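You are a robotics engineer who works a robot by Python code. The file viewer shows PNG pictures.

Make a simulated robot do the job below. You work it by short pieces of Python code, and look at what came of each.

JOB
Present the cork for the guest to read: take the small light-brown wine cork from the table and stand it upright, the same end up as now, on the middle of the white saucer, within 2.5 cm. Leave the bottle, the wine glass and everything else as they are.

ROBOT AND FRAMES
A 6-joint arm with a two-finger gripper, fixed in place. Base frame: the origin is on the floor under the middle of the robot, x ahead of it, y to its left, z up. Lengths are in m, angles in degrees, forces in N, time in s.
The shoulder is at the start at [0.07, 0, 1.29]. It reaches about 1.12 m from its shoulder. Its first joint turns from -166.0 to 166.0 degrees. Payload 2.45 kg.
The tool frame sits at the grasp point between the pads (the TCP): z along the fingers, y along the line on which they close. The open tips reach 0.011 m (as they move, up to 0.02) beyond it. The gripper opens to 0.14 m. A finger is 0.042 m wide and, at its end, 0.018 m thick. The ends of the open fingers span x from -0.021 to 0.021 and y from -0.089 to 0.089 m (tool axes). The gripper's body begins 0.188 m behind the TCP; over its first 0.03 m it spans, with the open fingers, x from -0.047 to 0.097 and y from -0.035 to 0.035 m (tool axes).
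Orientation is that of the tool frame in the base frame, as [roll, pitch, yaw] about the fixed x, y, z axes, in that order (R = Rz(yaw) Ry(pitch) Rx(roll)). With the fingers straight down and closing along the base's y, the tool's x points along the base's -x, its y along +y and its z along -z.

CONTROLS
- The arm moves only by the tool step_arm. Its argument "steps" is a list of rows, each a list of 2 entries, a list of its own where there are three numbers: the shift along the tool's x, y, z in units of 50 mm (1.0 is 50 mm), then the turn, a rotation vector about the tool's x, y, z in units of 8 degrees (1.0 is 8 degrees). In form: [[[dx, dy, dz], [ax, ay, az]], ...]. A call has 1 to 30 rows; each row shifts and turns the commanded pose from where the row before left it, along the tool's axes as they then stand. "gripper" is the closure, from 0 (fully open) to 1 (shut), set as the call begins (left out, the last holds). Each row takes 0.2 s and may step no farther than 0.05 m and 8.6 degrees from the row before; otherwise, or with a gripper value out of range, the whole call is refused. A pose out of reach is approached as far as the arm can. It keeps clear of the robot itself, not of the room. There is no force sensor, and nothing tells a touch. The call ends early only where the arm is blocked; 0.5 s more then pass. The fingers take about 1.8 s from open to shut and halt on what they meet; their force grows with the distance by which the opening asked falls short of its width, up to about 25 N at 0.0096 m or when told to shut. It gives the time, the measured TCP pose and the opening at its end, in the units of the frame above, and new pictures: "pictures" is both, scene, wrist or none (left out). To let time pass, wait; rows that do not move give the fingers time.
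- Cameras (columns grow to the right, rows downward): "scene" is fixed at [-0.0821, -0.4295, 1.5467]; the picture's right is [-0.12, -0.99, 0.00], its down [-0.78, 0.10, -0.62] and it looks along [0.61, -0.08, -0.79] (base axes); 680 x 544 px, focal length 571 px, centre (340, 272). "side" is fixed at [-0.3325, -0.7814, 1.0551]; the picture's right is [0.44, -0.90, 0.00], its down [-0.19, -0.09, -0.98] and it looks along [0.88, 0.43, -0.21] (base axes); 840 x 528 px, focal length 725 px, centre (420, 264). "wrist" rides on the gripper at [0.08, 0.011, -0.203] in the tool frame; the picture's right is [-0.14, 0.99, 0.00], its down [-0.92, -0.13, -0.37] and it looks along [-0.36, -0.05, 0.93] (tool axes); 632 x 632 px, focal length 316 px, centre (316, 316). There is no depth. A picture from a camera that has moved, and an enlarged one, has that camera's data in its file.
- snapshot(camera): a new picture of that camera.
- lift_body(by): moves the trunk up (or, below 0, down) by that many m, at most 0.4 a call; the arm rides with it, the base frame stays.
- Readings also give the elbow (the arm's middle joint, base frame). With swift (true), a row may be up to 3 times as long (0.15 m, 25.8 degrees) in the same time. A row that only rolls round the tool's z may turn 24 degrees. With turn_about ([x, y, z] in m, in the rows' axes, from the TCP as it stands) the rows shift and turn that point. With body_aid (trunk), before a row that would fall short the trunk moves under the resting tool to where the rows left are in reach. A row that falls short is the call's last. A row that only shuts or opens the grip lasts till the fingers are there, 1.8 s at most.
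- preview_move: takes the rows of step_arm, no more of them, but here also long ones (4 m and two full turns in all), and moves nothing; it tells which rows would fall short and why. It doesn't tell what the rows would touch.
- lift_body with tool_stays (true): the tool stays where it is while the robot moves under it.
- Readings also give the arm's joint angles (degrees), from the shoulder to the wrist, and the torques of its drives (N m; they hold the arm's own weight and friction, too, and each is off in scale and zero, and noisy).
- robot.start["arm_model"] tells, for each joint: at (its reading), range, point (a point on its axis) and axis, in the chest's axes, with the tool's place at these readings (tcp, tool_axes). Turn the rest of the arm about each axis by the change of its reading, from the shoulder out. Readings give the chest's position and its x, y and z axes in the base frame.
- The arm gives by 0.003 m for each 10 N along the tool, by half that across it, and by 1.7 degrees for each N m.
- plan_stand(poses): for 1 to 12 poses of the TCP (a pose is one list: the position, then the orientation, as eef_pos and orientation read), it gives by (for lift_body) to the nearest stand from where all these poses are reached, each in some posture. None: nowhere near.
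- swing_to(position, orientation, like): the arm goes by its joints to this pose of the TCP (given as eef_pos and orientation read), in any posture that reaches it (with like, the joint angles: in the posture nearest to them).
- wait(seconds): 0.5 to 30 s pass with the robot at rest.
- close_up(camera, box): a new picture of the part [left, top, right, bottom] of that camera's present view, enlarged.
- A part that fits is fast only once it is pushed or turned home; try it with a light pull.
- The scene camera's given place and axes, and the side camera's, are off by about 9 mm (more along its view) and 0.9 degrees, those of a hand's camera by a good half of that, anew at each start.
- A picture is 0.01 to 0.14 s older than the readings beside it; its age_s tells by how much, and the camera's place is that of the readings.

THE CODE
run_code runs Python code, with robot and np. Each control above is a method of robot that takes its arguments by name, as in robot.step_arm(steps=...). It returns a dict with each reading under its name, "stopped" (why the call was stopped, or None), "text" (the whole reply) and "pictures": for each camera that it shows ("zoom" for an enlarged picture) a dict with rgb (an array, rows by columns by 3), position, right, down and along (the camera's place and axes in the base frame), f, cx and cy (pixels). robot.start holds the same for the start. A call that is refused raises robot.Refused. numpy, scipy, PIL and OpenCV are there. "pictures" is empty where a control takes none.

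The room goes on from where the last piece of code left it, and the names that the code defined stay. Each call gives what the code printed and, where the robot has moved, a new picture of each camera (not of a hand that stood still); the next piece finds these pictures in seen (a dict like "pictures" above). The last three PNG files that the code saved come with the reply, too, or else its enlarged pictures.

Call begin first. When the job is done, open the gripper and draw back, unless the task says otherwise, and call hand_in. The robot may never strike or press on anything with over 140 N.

Request:
begin()

```text
The code runs in /workdir/runs/start0.
time_s: 0.0
eef_pos: [0.3984, -0.3551, 1.0096]
orientation: [179.9, -0.1, 179.9]
opening: 0.1404
joint angles: [47.2, 30.0, 0.0, 117.1, 0.0, 32.9, -47.2]
joint torques: [-0.68, -23.74, 1.44, -8.02, 0.19, -0.16, -0.19]
elbow: [0.236, -0.1792, 1.6298]
trunk travel left (down, up): [-0.1, 0.13]
chest position: [0.0399, -0.0001, 1.2902]
chest axes: [[1.0, -0.0002, 0.0], [0.0002, 1.0, 0.0], [0.0, 0.0, 1.0]]
at 0 s; pictures: scene, wrist, side
```

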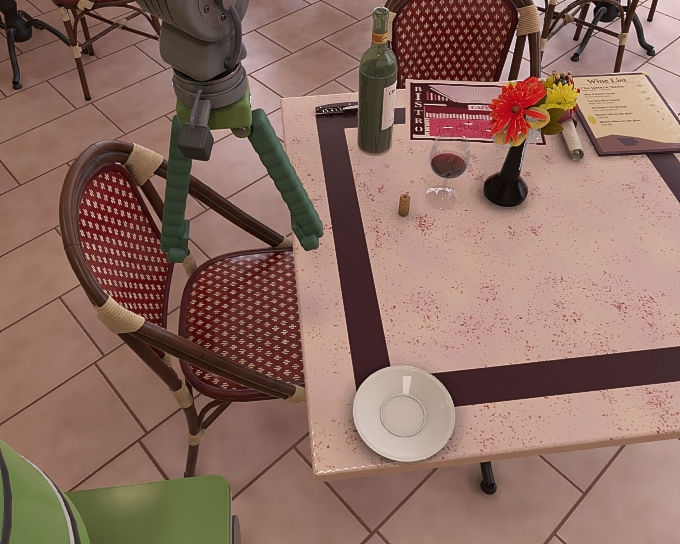

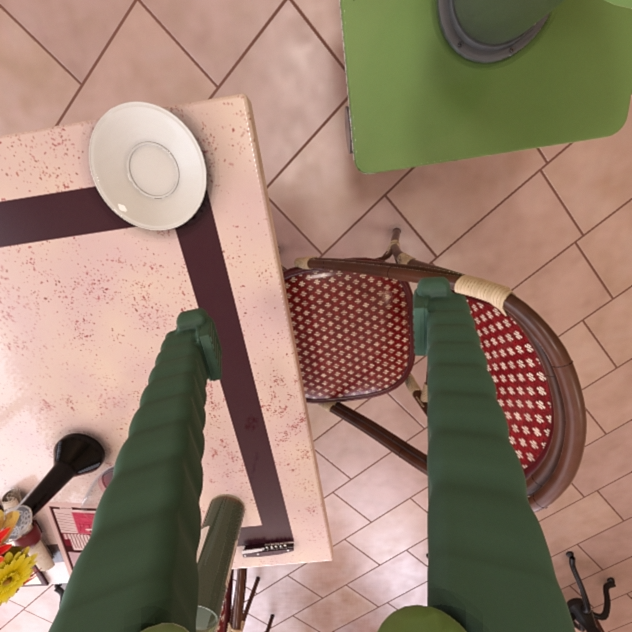

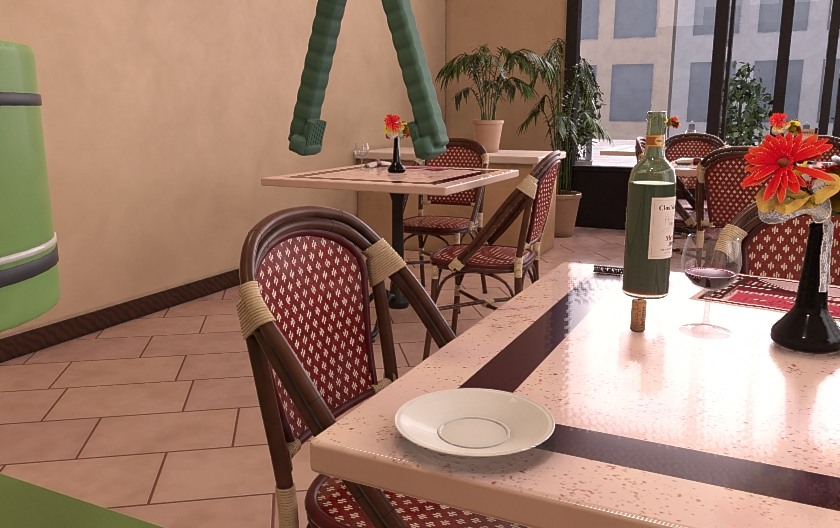

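```python
S=robot.start
print(S.keys())
for k,v in S['pictures'].items():
    print(k,{a:b for a,b in v.items() if a!='rgb'})
print(S['arm_model'])
print(S['text'])
r1=robot.close_up(camera='scene',box=[350,130,490,242])
r2=robot.close_up(camera='side',box=[590,230,750,350])
```

```text
dict_keys(['stopped', 'text', 'time_s', 'eef_pos', 'orientation', 'opening', 'joint angles', 'joint torques', 'elbow', 'trunk travel left (down, up)', 'chest position', 'chest axes', 'pictures', 'arm_model'])
scene {'position': array([-0.0821, -0.4295,  1.5467]), 'right': array([-0.125 , -0.9922,  0.    ]), 'down': array([-0.7809,  0.0984, -0.6169]), 'along': array([ 0.6121, -0.0771, -0.787 ]), 'f': 570.6, 'cx': 340.0, 'cy': 272.0, 'age_s': 0.034}
wrist {'position': array([ 0.3176, -0.3461,  1.2127]), 'right': array([1.373e-01, 9.906e-01, 2.000e-04]), 'down': array([ 0.9209, -0.1277,  0.3682]), 'along': array([ 0.3648, -0.0503, -0.9297]), 'f': 315.7, 'cx': 316.0, 'cy': 316.0, 'age_s': 0.03}
side {'position': array([-0.3325, -0.7814,  1.0551]), 'right': array([ 0.4417, -0.8971,  0.    ]), 'down': array([-0.1881, -0.0926, -0.9778]), 'along': array([ 0.8772,  0.4319, -0.2097]), 'f': 725.3, 'cx': 420.0, 'cy': 264.0, 'age_s': 0.025}
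{'at': [47.16, 29.99, 0.0, 117.14, -0.01, 32.87, -47.15], 'range': [[-164.0, 164.0], [-84.0, 118.0], [0.0, 0.0], [2.0, 147.0], [-164.0, 164.0], [-115.0, 115.0], [-172.0, 172.0]], 'point': [[0.03, 0.0, -0.175], [0.03, 0.0, 0.0], [0.0724, -0.0457, 0.1081], [0.195, -0.1779, 0.3403], [0.2632, -0.2515, 0.2588], [0.3595, -0.3554, 0.0395], [0.3595, -0.3554, -0.0305]], 'axis': [[0.0, 0.0, -1.0], [0.7333, 0.6799, 0.0], [0.0, 0.0, 0.0], [0.7333, 0.6799, 0.0], [0.369, -0.398, -0.8399], [0.7333, 0.68, -0.0001], [0.0, 0.0, -1.0]], 'slides': [False, False, False, False, False, False, False], 'tcp': [0.3595, -0.3554, -0.2805], 'tool_axes': [[-1.0, 0.0002, 0.0], [0.0002, 1.0, 0.0], [0.0, 0.0, -1.0]]}
time_s: 0.0
eef_pos: [0.3984, -0.3551, 1.0096]
orientation: [179.9, -0.1, 179.9]
opening: 0.1404
joint angles: [47.2, 30.0, 0.0, 117.1, 0.0, 32.9, -47.2]
joint torques: [-0.68, -23.74, 1.44, -8.02, 0.19, -0.16, -0.19]
elbow: [0.236, -0.1792, 1.6298]
trunk travel left (down, up): [-0.1, 0.13]
chest position: [0.0399, -0.0001, 1.2902]
chest axes: [[1.0, -0.0002, 0.0], [0.0002, 1.0, 0.0], [0.0, 0.0, 1.0]]
at 0 s; pictures: 002_zoom.png, 003_zoom.png
```

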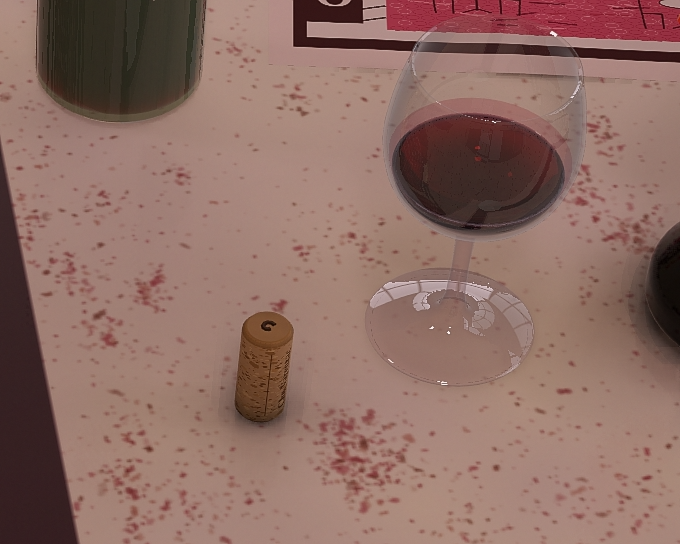

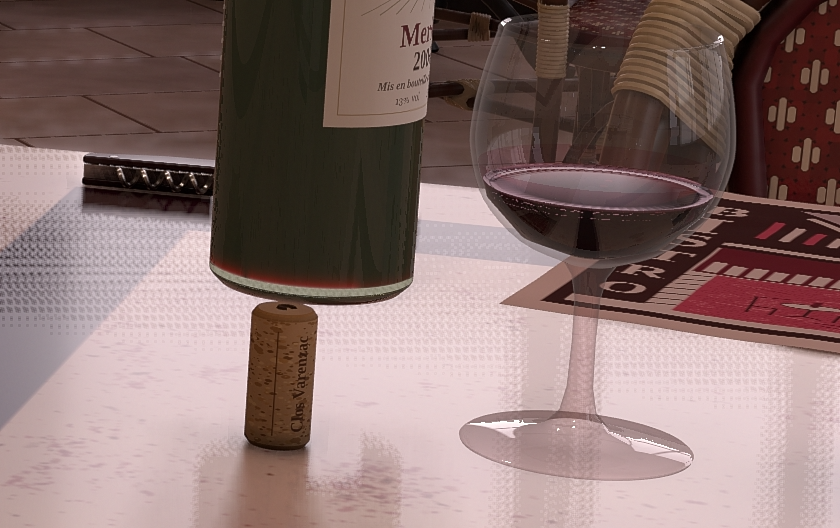

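```python
from scipy.spatial.transform import Rotation as Rot
def ray(p,u,v):
    d=np.array(p['along'])+np.array(p['right'])*(u-p['cx'])/p['f']+np.array(p['down'])*(v-p['cy'])/p['f']
    return np.array(p['position'],float),d/np.linalg.norm(d)
def tri(*rays):
    A=np.zeros((3,3));b=np.zeros(3)
    for o,d in rays:
        M=np.eye(3)-np.outer(d,d);A+=M;b+=M@o
    x=np.linalg.solve(A,b)
    return x.round(4),[round(float(np.linalg.norm(np.cross(x-o,d))),4) for o,d in rays]
def onz(r,z):
    o,d=r;return (o+d*(z-o[2])/d[2]).round(4)
def proj(p,X):
    q=np.array(X)-p['position'];w=q@p['along']
    return np.array([p['cx']+p['f']*(q@p['right'])/w,p['cy']+p['f']*(q@p['down'])/w]).round(1)
P=S['pictures'];z1=r1['pictures']['zoom'];z2=r2['pictures']['zoom']
print('cork top',tri(ray(z1,268,328),ray(z2,285,310)))
print('cork bot',tri(ray(z1,260,405),ray(z2,277,441)))
print('glass base',tri(ray(z1,450,325),ray(z2,577,445)))
print('glass top',tri(ray(z1,497,68),ray(z2,613,28)))
print('bottle base',tri(ray(P['scene'],375,143),ray(P['side'],645,292)))
print('bottle top',tri(ray(P['scene'],381,10),ray(P['side'],657,112)))
print('vase base',tri(ray(P['scene'],505,189),ray(P['side'],808,340)))
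print('flower',tri(ray(P['scene'],517,110),ray(P['side'],784,162)))
print('saucer',tri(ray(P['scene'],402,415),ray(P['side'],474,432),ray(P['wrist'],153,169)))
print('table corner',tri(ray(P['scene'],314,474),ray(P['side'],311,443),ray(P['wrist'],246,96)))
print('table corner far',tri(ray(P['scene'],281,98),ray(P['side'],566,263),ray(P['wrist'],331,560)))
```

```text
cork top (array([ 0.6457, -0.6354,  0.8063]), [0.0073, 0.0073])
cork bot (array([ 0.6454, -0.6358,  0.7648]), [0.0076, 0.0076])
glass base (array([ 0.6788, -0.7191,  0.7657]), [0.0074, 0.0074])
glass top (array([ 0.6793, -0.7184,  0.8948]), [0.0066, 0.0066])
bottle base (array([ 0.8469, -0.6133,  0.7702]), [0.0088, 0.0088])
bottle top (array([ 0.8501, -0.6113,  1.0538]), [0.0073, 0.0073])
vase base (array([ 0.6796, -0.8413,  0.771 ]), [0.008, 0.008])
flower (array([ 0.6257, -0.7915,  0.9977]), [0.0069, 0.0069])
saucer (array([ 0.2572, -0.5553,  0.7586]), [0.0086, 0.0072, 0.005])
table corner (array([ 0.1911, -0.4187,  0.7464]), [0.0085, 0.0084, 0.0056])
table corner far (array([ 1.0645, -0.4236,  0.7575]), [0.013, 0.0064, 0.0112])
at 0 s; pictures: none, as the robot has not moved
```

```python
last=S
def pose(r=None):
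    r=r or last
    return np.array(r['eef_pos'],float),Rot.from_euler('xyz',r['orientation'],degrees=True)
def down(yaw): return Rot.from_euler('xyz',[180,0,yaw],degrees=True)
cmd=list(pose(S))
def rows_to(p1,R1,step=0.03,astep=6,p0=None,R0=None,ease=True):
    if p0 is None: p0,R0=cmd
    p1=np.array(p1,float)
    rv=(R0.inv()*R1).as_rotvec()
    n=int(max(1,np.ceil(np.linalg.norm(p1-p0)/step),np.ceil(np.degrees(np.linalg.norm(rv))/astep)))
    if ease and n>2:
        n=min(30,int(np.ceil(n*1.5)));t=np.linspace(0,1,n+1);s=3*t**2-2*t**3
    else: s=np.linspace(0,1,n+1)
    rows=[]
    for a,b in zip(s[:-1],s[1:]):
        Ra=R0*Rot.from_rotvec(rv*a)
        rows.append([(Ra.inv().apply((p1-p0)*(b-a))/0.05).tolist(),(np.degrees(rv*(b-a))/8).tolist()])
    return rows
def show(r):
    print({k:r[k] for k in ['stopped','time_s','eef_pos','orientation','opening','joint angles','joint torques']})
def go(p1,R1,step=0.03,astep=6,**kw):
    global last,cmd
    p0,R0=pose()
    rows=rows_to(p1,R1,step,astep,p0,R0)
    last=robot.step_arm(steps=rows,**kw);show(last)
    cmd=[np.array(p1,float),R1]
    return last
Rg=down(112)
print(Rg.as_matrix().round(2))
p0,R0=pose()
pts=[([0.56,-0.53,1.0],Rg),([0.645,-0.635,0.95],Rg),([0.645,-0.635,0.785],Rg),([0.645,-0.635,0.9],Rg),([0.257,-0.555,0.9],Rg),([0.257,-0.555,0.785],Rg)]
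rows=[]
for p,R in pts:
    rows+=rows_to(p,R,1,100,p0,R0,False);p0,R0=np.array(p),R
print(robot.preview_move(steps=rows)['text'])
```

```text
[[-0.37  0.93  0.  ]
 [ 0.93  0.37  0.  ]
 [ 0.    0.   -1.  ]]
would fall short: row 2, 3, 4, 5 (row 2: the arm is stretched; short by 0.056 m and 0.0 degrees; another posture of the arm reaches the last pose; with body_aid the robot looks for a place from which the rows are in reach)
at 0 s; pictures: scene, wrist, side
```

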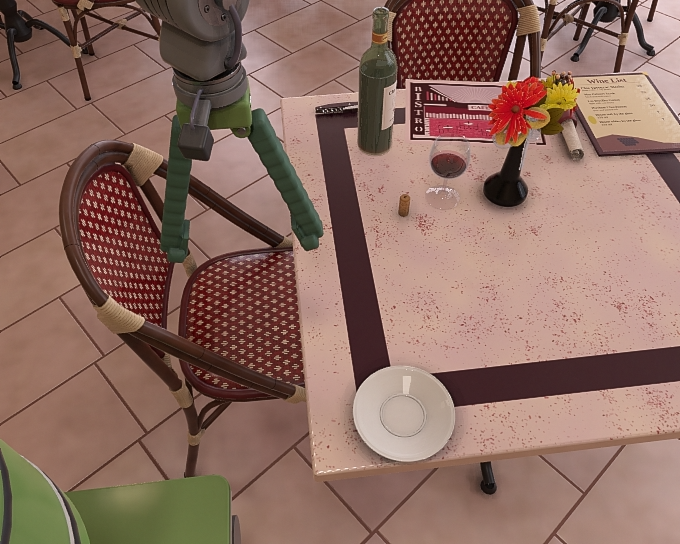

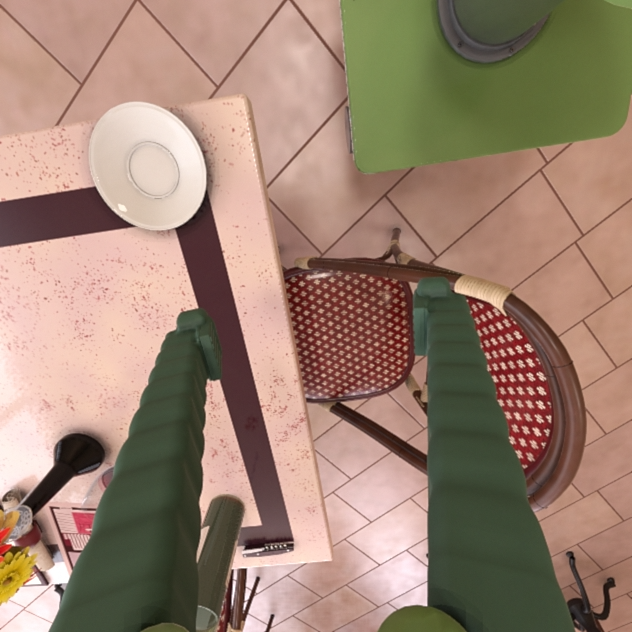

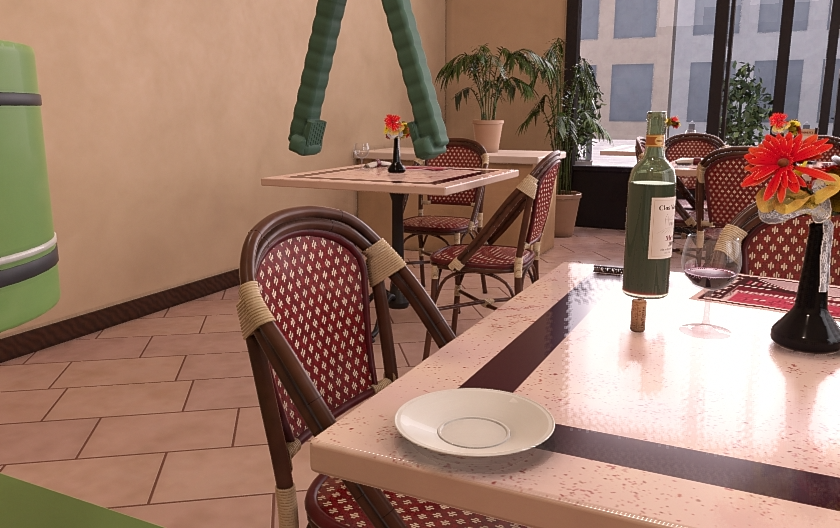

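```python
def lean(az,t):
    a=np.radians(az);t=np.radians(t)
    h=np.array([np.cos(a),np.sin(a),0])
    z=h*np.sin(t)+np.array([0,0,-np.cos(t)])
    y=np.array([-np.sin(a),np.cos(a),0])
    x=np.cross(y,z)
    return Rot.from_matrix(np.c_[x,y,z])
def prev(pts):
    p0,R0=pose();rows=[]
    for p,R in pts:
        rows+=rows_to(p,R,1,200,p0,R0,False);p0,R0=np.array(p),R
    print(robot.preview_move(steps=rows)['text'])
for t in (22,26,30,35):
    Rg=lean(-58,t)
    c=np.array([0.645,-0.635,0.79]);zt=Rg.apply([0,0,1])
    print(t)
    prev([(c-0.2*zt,Rg),(c-0.08*zt,Rg),(c,Rg),(c+[0,0,0.05],Rg),([0.55,-0.57,0.88],Rg),([0.257,-0.555,0.88],Rg),([0.257,-0.555,0.79],Rg),([0.257,-0.555,0.95],Rg)])
```

```text
22
would fall short: row 6, 7 (row 6: the arm can't take that pose from this posture; short by 0.154 m and 0.0 degrees; another posture of the arm reaches the last pose; with body_aid the robot looks for a place from which the rows are in reach)
26
would fall short: row 6, 7, 8 (row 6: joint 4 at its end (1 is at the shoulder); short by 0.179 m and 1.0 degrees; another posture of the arm reaches the last pose; with body_aid the robot looks for a place from which the rows are in reach)
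30
would fall short: row 6, 7, 8 (row 6: joint 4 at its end (1 is at the shoulder); short by 0.206 m and 1.0 degrees; another posture of the arm reaches the last pose; with body_aid the robot looks for a place from which the rows are in reach)
35
would fall short: row 6, 7, 8 (row 6: joint 4, 6 at its end (1 is at the shoulder); short by 0.239 m and 0.0 degrees; another posture of the arm reaches the last pose; with body_aid the robot looks for a place from which the rows are in reach)
at 0 s; pictures: scene, wrist, side
```

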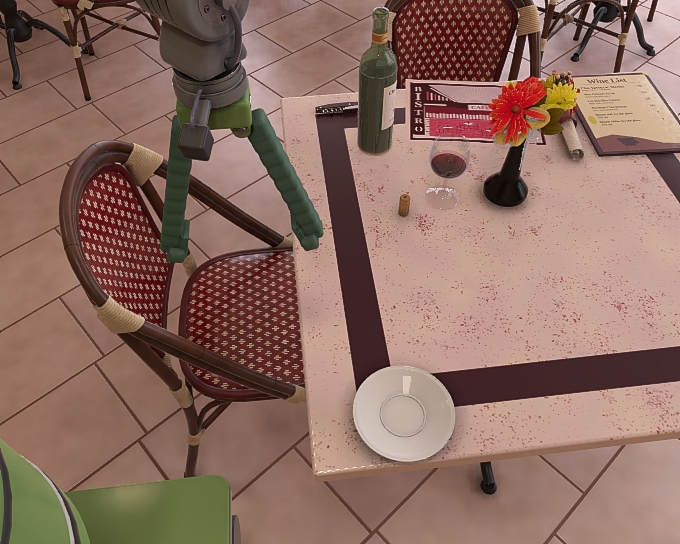

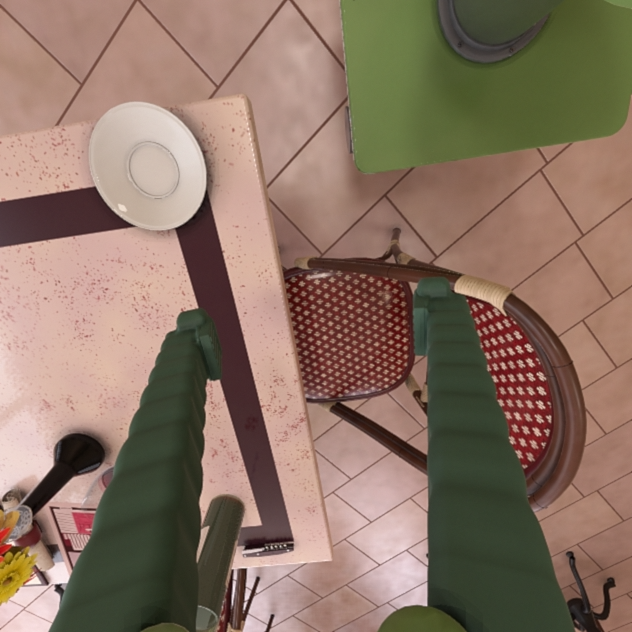

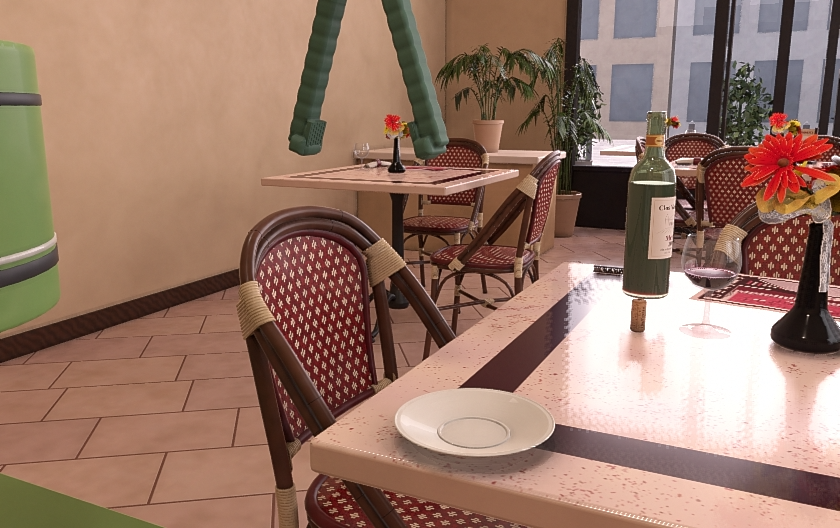

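```python
from scipy.optimize import least_squares
M=S['arm_model'];q0=np.array(M['at']);idx=[0,1,3,4,5,6]
def fk(q,dz=0):
    p=np.array(M['tcp']);R=Rot.from_matrix(np.array(M['tool_axes']).T)
    for i in idx[::-1]:
        a=np.array(M['axis'][i]);a=a/np.linalg.norm(a);Ri=Rot.from_rotvec(a*np.radians(q[i]-q0[i]));c=np.array(M['point'][i])
        p=c+Ri.apply(p-c);R=Ri*R
    return p+np.array(S['chest position'])+[0,0,dz],R
def ik(p,R,q,dz=0):
    q=np.array(q,float)
    def f(x):
        qq=q.copy();qq[idx]=x;a,b=fk(qq,dz)
        return np.r_[(a-p)*3,(b*R.inv()).as_rotvec()]
    s=least_squares(f,q[idx]);q[idx]=s.x
    return q,np.linalg.norm(s.fun)
def sim(pts,dz=0,q=None,n=10):
    q=q0.copy() if q is None else np.array(q,float);p0,R0=fk(q,dz)
    for p,R in pts:
        p=np.array(p,float);rv=(R0.inv()*R).as_rotvec();m=999
        for s in np.linspace(0,1,n+1)[1:]:
            q,e=ik(p0+(p-p0)*s,R0*Rot.from_rotvec(rv*s),q,dz);m=min(m,abs(q[5]))
        print('  ',p.round(3),q.round(0),round(e,4),'min wrist',round(m));p0,R0=p,R
for t,az2,dz in ((24,-10,0),(24,-130,0),(21,-10,-0.09),(21,-125,-0.09)):
    Rg=lean(-55,t);Rp=lean(az2,t);zt=Rg.apply([0,0,1]);print(t,az2,dz)
    pts=[(c-0.2*zt,Rg),(c-0.08*zt,Rg),(c,Rg),(c+[0,0,0.05],Rg),([0.55,-0.57,0.86],Rg),([0.42,-0.57,0.86],Rp),([0.257,-0.555,0.86],Rp),([0.257,-0.555,0.79],Rp),([0.257,-0.555,0.95],Rp)]
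    sim(pts,dz)
    if dz==0: prev(pts)
```

```text
24 -10 0
   [ 0.598 -0.568  0.973] [ 45.  52.   0.  84. -11.  20.  19.] 0.0 min wrist 20
   [ 0.626 -0.608  0.863] [ 46.  68.   0.  68. -10.  20.  18.] 0.0 min wrist 20
   [ 0.645 -0.635  0.79 ] [47. 82.  0. 51. -8. 24. 15.] 0.0 min wrist 20
   [ 0.645 -0.635  0.84 ] [47. 75.  0. 56. -8. 25. 15.] 0.0 min wrist 24
   [ 0.55 -0.57  0.86] [ 49.  61.   0.  88. -19.   8.  24.] 0.0 min wrist 8
   [ 0.42 -0.57  0.86] [  68.   59.    0.   94.   56.   25. -109.] 0.0 min wrist 6
   [ 0.257 -0.555  0.86 ] [  84.   55.    0.  105.   61.   26. -131.] 0.0 min wrist 25
   [ 0.257 -0.555  0.79 ] [  84.   63.    0.  100.   70.   25. -140.] 0.0 min wrist 25
   [ 0.257 -0.555  0.95 ] [  84.   44.    0.  108.   50.   31. -117.] 0.0 min wrist 25
every row is in reach
24 -130 0
   [ 0.598 -0.568  0.973] [ 45.  52.   0.  84. -11.  20.  19.] 0.0 min wrist 20
   [ 0.626 -0.608  0.863] [ 46.  68.   0.  68. -10.  20.  18.] 0.0 min wrist 20
   [ 0.645 -0.635  0.79 ] [47. 82.  0. 51. -8. 24. 15.] 0.0 min wrist 20
   [ 0.645 -0.635  0.84 ] [47. 75.  0. 56. -8. 25. 15.] 0.0 min wrist 24
   [ 0.55 -0.57  0.86] [ 49.  61.   0.  88. -19.   8.  24.] 0.0 min wrist 8
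   [ 0.42 -0.57  0.86] [ 47.  63.   0.  83. -40.  39. 115.] 0.0 min wrist 9
   [ 0.257 -0.555  0.86 ] [ 59.  54.   0. 106. -64.  25. 131.] 0.0 min wrist 25
   [ 0.257 -0.555  0.79 ] [ 59.  63.   0. 101. -74.  24. 141.] 0.0 min wrist 24
   [ 0.257 -0.555  0.95 ] [ 59.  44.   0. 109. -52.  29. 117.] 0.0 min wrist 24
every row is in reach
21 -10 -0.09
   [ 0.604 -0.576  0.977] [46. 47.  0. 77. -6. 36. 13.] 0.0 min wrist 33
   [ 0.629 -0.612  0.865] [46. 61.  0. 66. -6. 32. 13.] 0.0 min wrist 32
   [ 0.645 -0.635  0.79 ] [47. 73.  0. 53. -5. 33. 12.] 0.0 min wrist 32
   [ 0.645 -0.635  0.84 ] [47. 68.  0. 55. -5. 36. 12.] 0.0 min wrist 33
   [ 0.55 -0.57  0.86] [49. 52.  0. 88. -6. 20. 12.] 0.0 min wrist 20
   [ 0.42 -0.57  0.86] [ 67.  49.   0.  95.  37.  30. -88.] 0.0 min wrist 18
   [ 0.257 -0.555  0.86 ] [  82.   44.    0.  107.   43.   30. -110.] 0.0 min wrist 29
   [ 0.257 -0.555  0.79 ] [  82.   52.    0.  105.   52.   26. -120.] 0.0 min wrist 26
   [ 0.257 -0.555  0.95 ] [ 82.  34.   0. 107.  34.  37. -99.] 0.0 min wrist 27
21 -125 -0.09
   [ 0.604 -0.576  0.977] [46. 47.  0. 77. -6. 36. 13.] 0.0 min wrist 33
   [ 0.629 -0.612  0.865] [46. 61.  0. 66. -6. 32. 13.] 0.0 min wrist 32
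   [ 0.645 -0.635  0.79 ] [47. 73.  0. 53. -5. 33. 12.] 0.0 min wrist 32
   [ 0.645 -0.635  0.84 ] [47. 68.  0. 55. -5. 36. 12.] 0.0 min wrist 33
   [ 0.55 -0.57  0.86] [49. 52.  0. 88. -6. 20. 12.] 0.0 min wrist 20
   [ 0.42 -0.57  0.86] [ 49.  52.   0.  88. -33.  40. 101.] 0.0 min wrist 20
   [ 0.257 -0.555  0.86 ] [ 61.  43.   0. 110. -47.  26. 106.] 0.0 min wrist 26
   [ 0.257 -0.555  0.79 ] [ 61.  51.   0. 108. -59.  22. 119.] 0.0 min wrist 22
   [ 0.257 -0.555  0.95 ] [ 61.  33.   0. 109. -36.  33.  93.] 0.0 min wrist 23
at 0 s; pictures: scene, wrist, side
```

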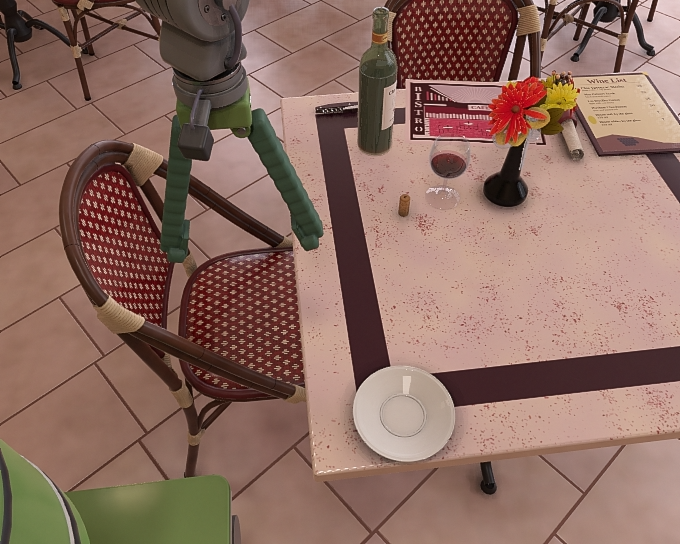

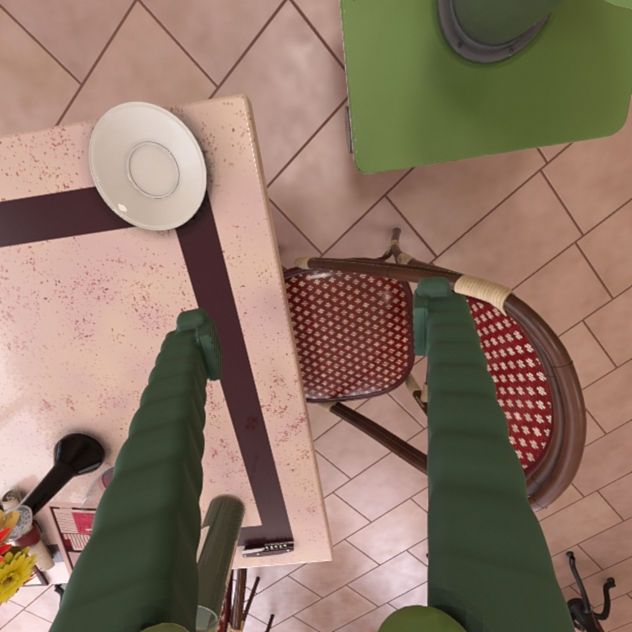

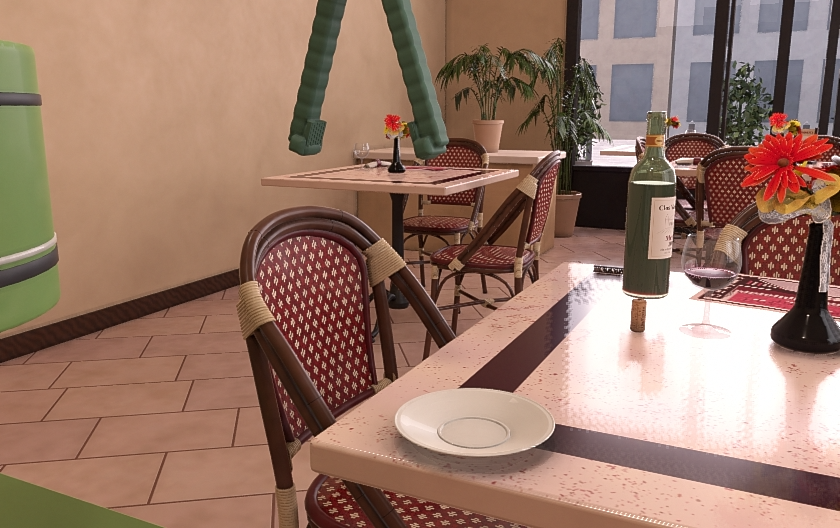

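```python
last=robot.lift_body(by=-0.08,tool_stays=True);show(last);print(last['chest position'])
Rg=lean(-58,20);zt=Rg.apply([0,0,1])
r=go([0.55,-0.55,0.97],Rg,gripper=0.6,pictures='both')
views={'a':r['pictures']}
```

```text
{'stopped': None, 'time_s': 1.9, 'eef_pos': [0.3984, -0.3552, 1.0099], 'orientation': [179.9, -0.1, 179.9], 'opening': 0.1404, 'joint angles': [47.2, 21.9, 0.0, 114.9, 0.0, 43.2, -47.1], 'joint torques': [-0.57, -21.22, 1.17, -9.34, 0.25, -0.18, -0.21]}
[0.0407, 0.0002, 1.2117]
{'stopped': None, 'time_s': 5.5, 'eef_pos': [0.552, -0.5514, 0.9708], 'orientation': [179.7, 20.0, 122.2], 'opening': 0.0555, 'joint angles': [47.4, 42.0, 0.0, 89.2, -6.7, 29.4, 15.7], 'joint torques': [-0.24, -31.05, 1.37, -10.01, 0.22, -0.67, -0.2]}
at 6 s; pictures: scene, wrist, side
```

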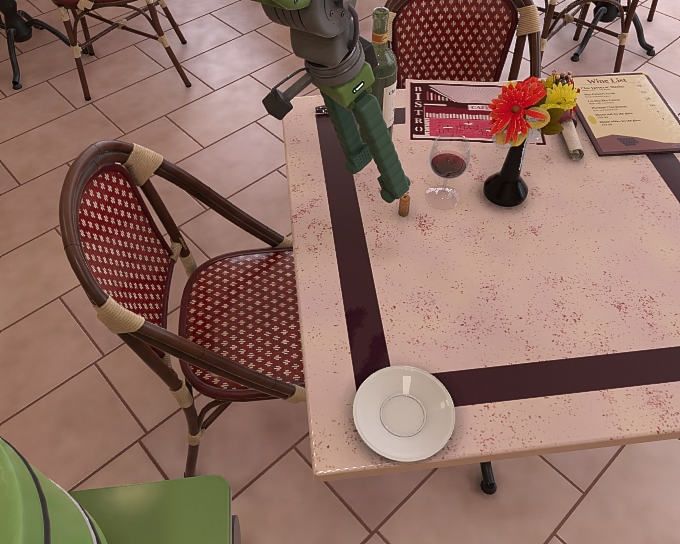

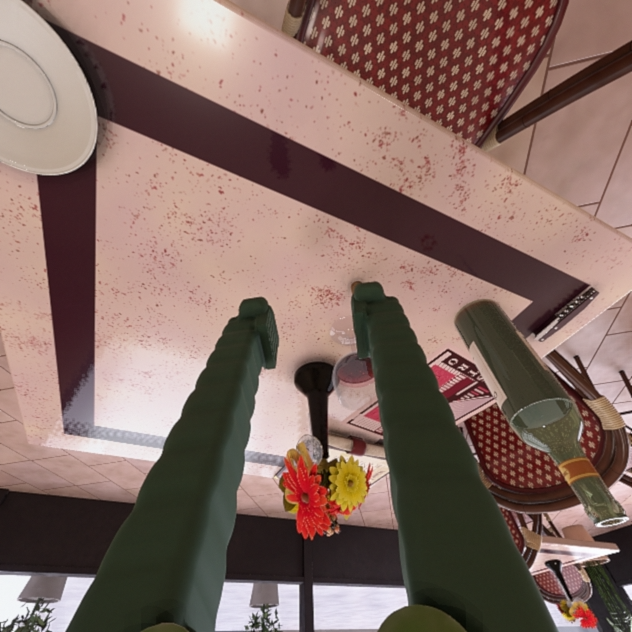

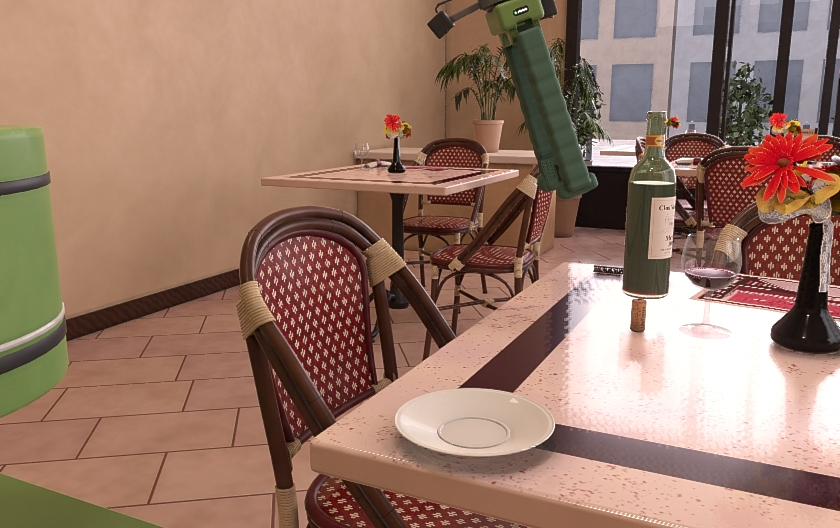

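```python
h=np.array([np.cos(np.radians(-58)),np.sin(np.radians(-58)),0]);yv=Rg.apply([0,1,0])
c=np.array([0.645,-0.635,0.79])
r=go(c-0.10*h+[0,0,0.05],Rg,pictures='both');views['b']=r['pictures']
print(proj(r['pictures']['wrist'],[0.645,-0.635,0.806]))
zb=robot.close_up(camera='wrist',box=[236,260,396,420])['pictures']['zoom']
```

```text
{'stopped': None, 'time_s': 7.6, 'eef_pos': [0.5915, -0.5491, 0.8381], 'orientation': [-179.9, 20.0, 121.7], 'opening': 0.0555, 'joint angles': [44.4, 57.0, 0.0, 82.3, -13.3, 21.8, 25.4], 'joint torques': [-0.01, -33.77, 2.15, -9.16, 0.12, -0.67, -0.25]}
[329.4 369.7]
at 8 s; pictures: scene, wrist, side, 018_zoom.png
```

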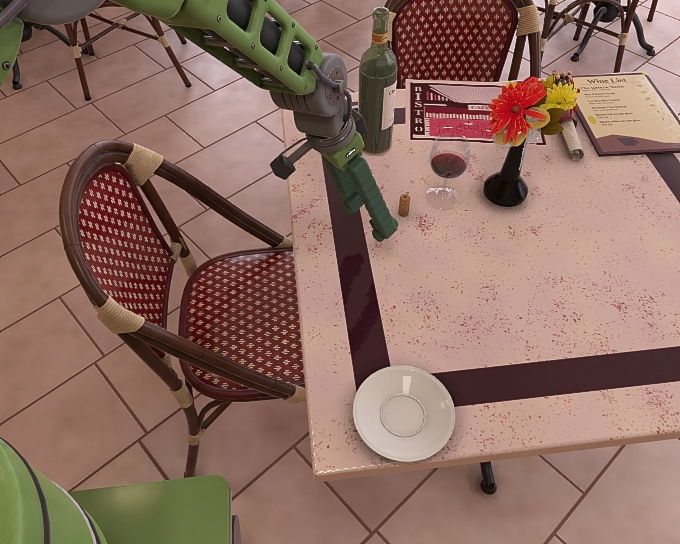

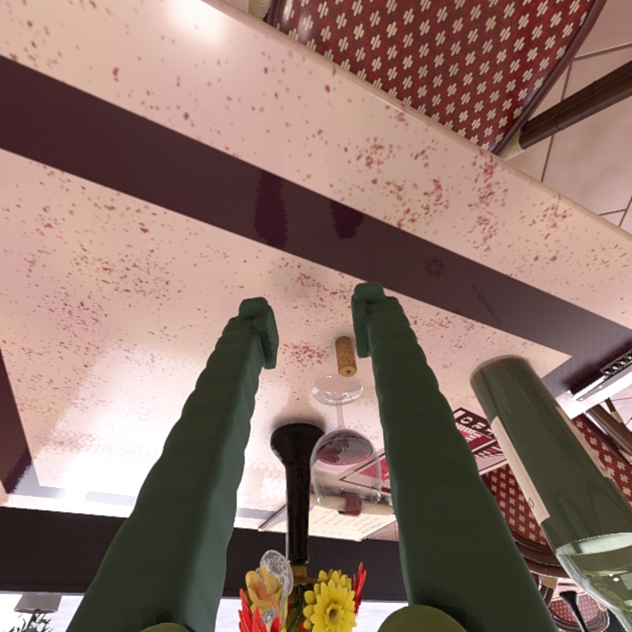

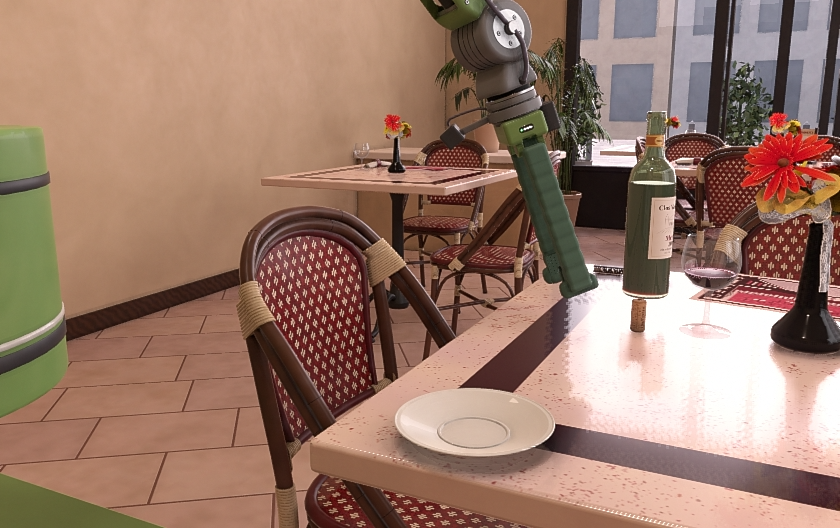

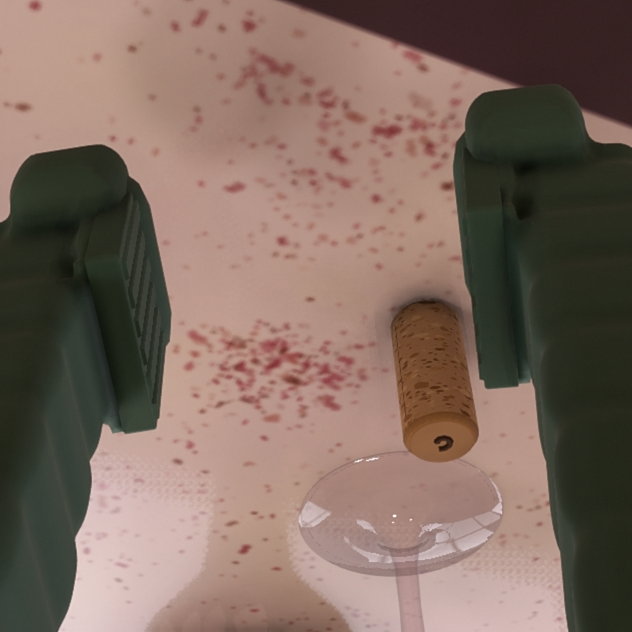

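```python
print(tri(ray(zb,441,438),ray(z1,268,328)),tri(ray(zb,441,438),ray(z2,285,310)))
r=go(c+0.014*yv-0.02*h+[0,0,0.08],Rg,pictures='both');views['c']=r['pictures']
u,v=proj(r['pictures']['wrist'],c+0.014*yv)
zc=robot.close_up(camera='wrist',box=[int(u-80),int(v-60),int(u+80),int(v+100)])['pictures']['zoom']
```

```text
(array([ 0.6743, -0.6494,  0.7859]), [0.0021, 0.0021]) (array([ 0.6622, -0.629 ,  0.8016]), [0.0042, 0.0042])
{'stopped': None, 'time_s': 9.0, 'eef_pos': [0.646, -0.6087, 0.8726], 'orientation': [-179.9, 20.1, 122.2], 'opening': 0.0555, 'joint angles': [44.8, 64.1, 0.0, 60.6, -7.9, 36.0, 18.7], 'joint torques': [-0.62, -36.25, 1.1, -11.46, 0.03, -0.67, -0.15]}
at 9 s; pictures: scene, wrist, side, 021_zoom.png
```

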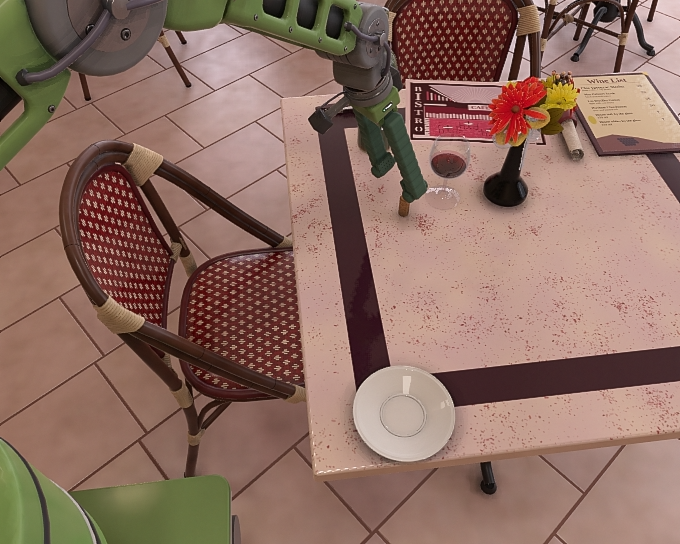

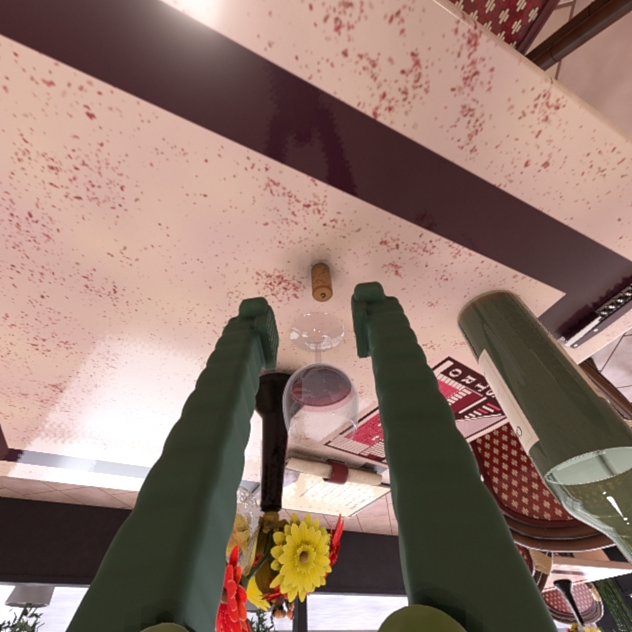

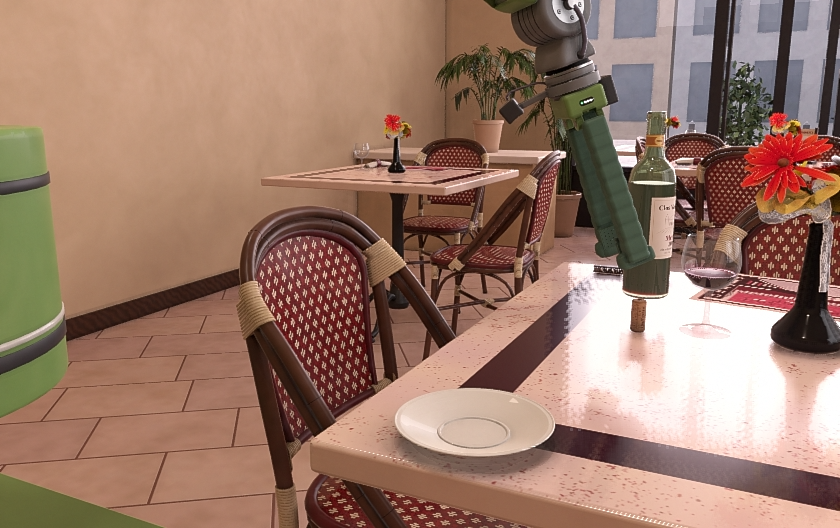

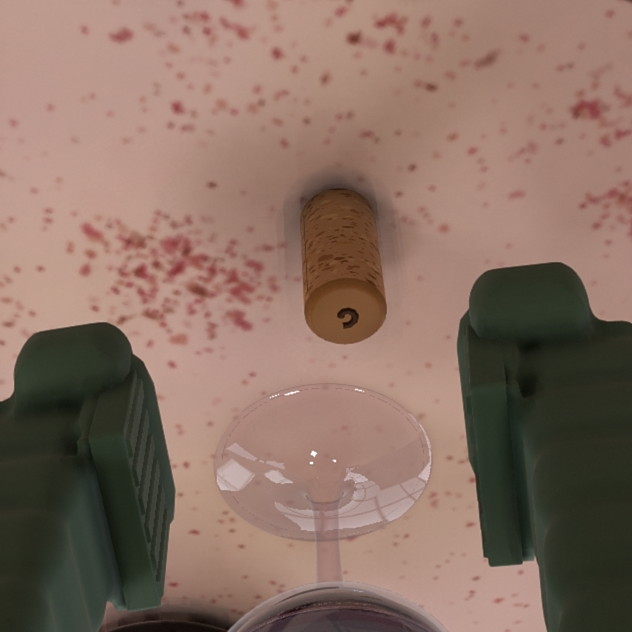

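```python
import cv2
print('top mark',tri(ray(zb,444,443),ray(zc,347,317)))
print('top ctr',tri(ray(zb,441,439),ray(zc,345.5,314)))
print('bot near edge',tri(ray(zb,424,300),ray(zc,337,188)))
print('spot',tri(ray(zb,333,405),ray(zc,238,320)))
# table plane by features between wrist views
def match(a,b):
    s=cv2.SIFT_create(contrastThreshold=0.01)
    g=lambda p:cv2.resize(cv2.cvtColor(p['rgb'],cv2.COLOR_RGB2GRAY),None,fx=2,fy=2,interpolation=cv2.INTER_CUBIC)
    k1,d1=s.detectAndCompute(g(a),None);k2,d2=s.detectAndCompute(g(b),None)
    m=[x for x,y in cv2.BFMatcher().knnMatch(d1,d2,k=2) if x.distance<0.7*y.distance]
    A=np.array([k1[x.queryIdx].pt for x in m])/2+0.25;B=np.array([k2[x.trainIdx].pt for x in m])/2+0.25
    k=np.linalg.norm(A-B,axis=1)>3
    return A[k],B[k]
MM={}
for a,b in ('bc','ab','ac'):
    pa,pb=views[a]['wrist'],views[b]['wrist']
    A,B=match(pa,pb)
    T=[tri(ray(pa,*x),ray(pb,*y)) for x,y in zip(A,B)]
    X=np.array([t[0] for t in T]);e=np.array([t[1][0] for t in T])
    k=(abs(X[:,2]-0.755)<0.025)&(e<0.004)&(X[:,1]<-0.43)
    MM[a+b]=(A[k],B[k])
    co=np.linalg.lstsq(np.c_[np.ones(k.sum()),X[k,0]-0.66,X[k,1]+0.63],X[k,2],rcond=None)[0]
    print(a,b,len(A),k.sum(),np.median(X[k,2]),X[k,2].std().round(4),co.round(4),e[k].mean().round(4))
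p,R=pose()
for sx in (-1,1):
  for sy in (-1,1):
    for z in (-0.02,0,0.02): print(sx,sy,z,proj(zc,p+R.apply([0.021*sx,0.0278*sy,z])))
print(proj(zc,p))
```

```text
top mark (array([ 0.6704, -0.6413,  0.7972]), [0.0003, 0.0003])
top ctr (array([ 0.6703, -0.642 ,  0.7953]), [0.0001, 0.0001])
bot near edge (array([ 0.6668, -0.6344,  0.7518]), [0.0001, 0.0001])
spot (array([ 0.6588, -0.6815,  0.7564]), [0.0008, 0.0008])
b c 1182 765 0.7519 0.0029 [0.7521 0.0021 0.0014] 0.0002
a b 1096 743 0.7471 0.0058 [ 0.7456 -0.0066 -0.0207] 0.0004
a c 891 525 0.7585 0.0075 [0.7567 0.0071 0.0256] 0.0004
-1 -1 -0.02 [181.9 584.1]
-1 -1 0 [193.3 528.4]
-1 -1 0.02 [203.1 481. ]
-1 1 -0.02 [513.1 544.1]
-1 1 0 [497.3 491. ]
-1 1 0.02 [484.  445.9]
1 -1 -0.02 [133.8 350. ]
1 -1 0 [150.3 310.7]
1 -1 0.02 [164.2 277.7]
1 1 -0.02 [491.1 303.2]
1 1 0 [476.1 267.5]
1 1 0.02 [463.6 237.6]
[328.8 403.4]
at 9 s; pictures: none, as the robot has not moved
```

```python
views['c']['pose']=pose()
Rp=lean(-125,20)
go([0.57,-0.57,0.90],Rg)
r=go([0.44,-0.56,0.90],Rp,pictures='both');views['d']=r['pictures'];views['d']['pose']=pose()
r=go([0.31,-0.49,0.87],Rp,pictures='both');views['e']=r['pictures'];views['e']['pose']=pose()
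r=go([0.255,-0.56,0.85],Rp,pictures='both');views['f']=r['pictures'];views['f']['pose']=pose()
from PIL import Image
Image.fromarray(np.hstack([views[k]['wrist']['rgb'] for k in 'de'])).save('de.png')
```

```text
{'stopped': None, 'time_s': 10.5, 'eef_pos': [0.5699, -0.5706, 0.8984], 'orientation': [-179.8, 20.4, 122.2], 'opening': 0.0555, 'joint angles': [47.2, 51.1, 0.0, 83.8, -9.0, 25.2, 18.1], 'joint torques': [-0.28, -32.4, 1.29, -9.83, 0.25, -0.63, -0.21]}
{'stopped': None, 'time_s': 14.4, 'eef_pos': [0.4409, -0.5611, 0.9006], 'orientation': [-179.8, 19.6, 55.1], 'opening': 0.0555, 'joint angles': [47.6, 50.0, 0.0, 85.5, -28.4, 43.8, 97.9], 'joint torques': [-0.9, -31.57, 1.25, -9.53, -0.15, -0.11, -0.22]}
{'stopped': None, 'time_s': 16.6, 'eef_pos': [0.3093, -0.4897, 0.8712], 'orientation': [-179.9, 20.0, 55.0], 'opening': 0.0555, 'joint angles': [52.9, 40.5, 0.0, 114.1, -46.6, 26.7, 114.5], 'joint torques': [-0.67, -26.97, 1.78, -6.9, 0.07, 0.13, -0.18]}
{'stopped': None, 'time_s': 18.2, 'eef_pos': [0.2532, -0.5595, 0.8507], 'orientation': [-179.8, 20.0, 55.0], 'opening': 0.0555, 'joint angles': [62.3, 45.3, 0.0, 108.1, -47.0, 24.6, 105.7], 'joint torques': [-0.44, -28.34, 1.45, -7.01, -0.05, -0.06, -0.19]}
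at 18 s; pictures: scene, wrist, side, de.png
```

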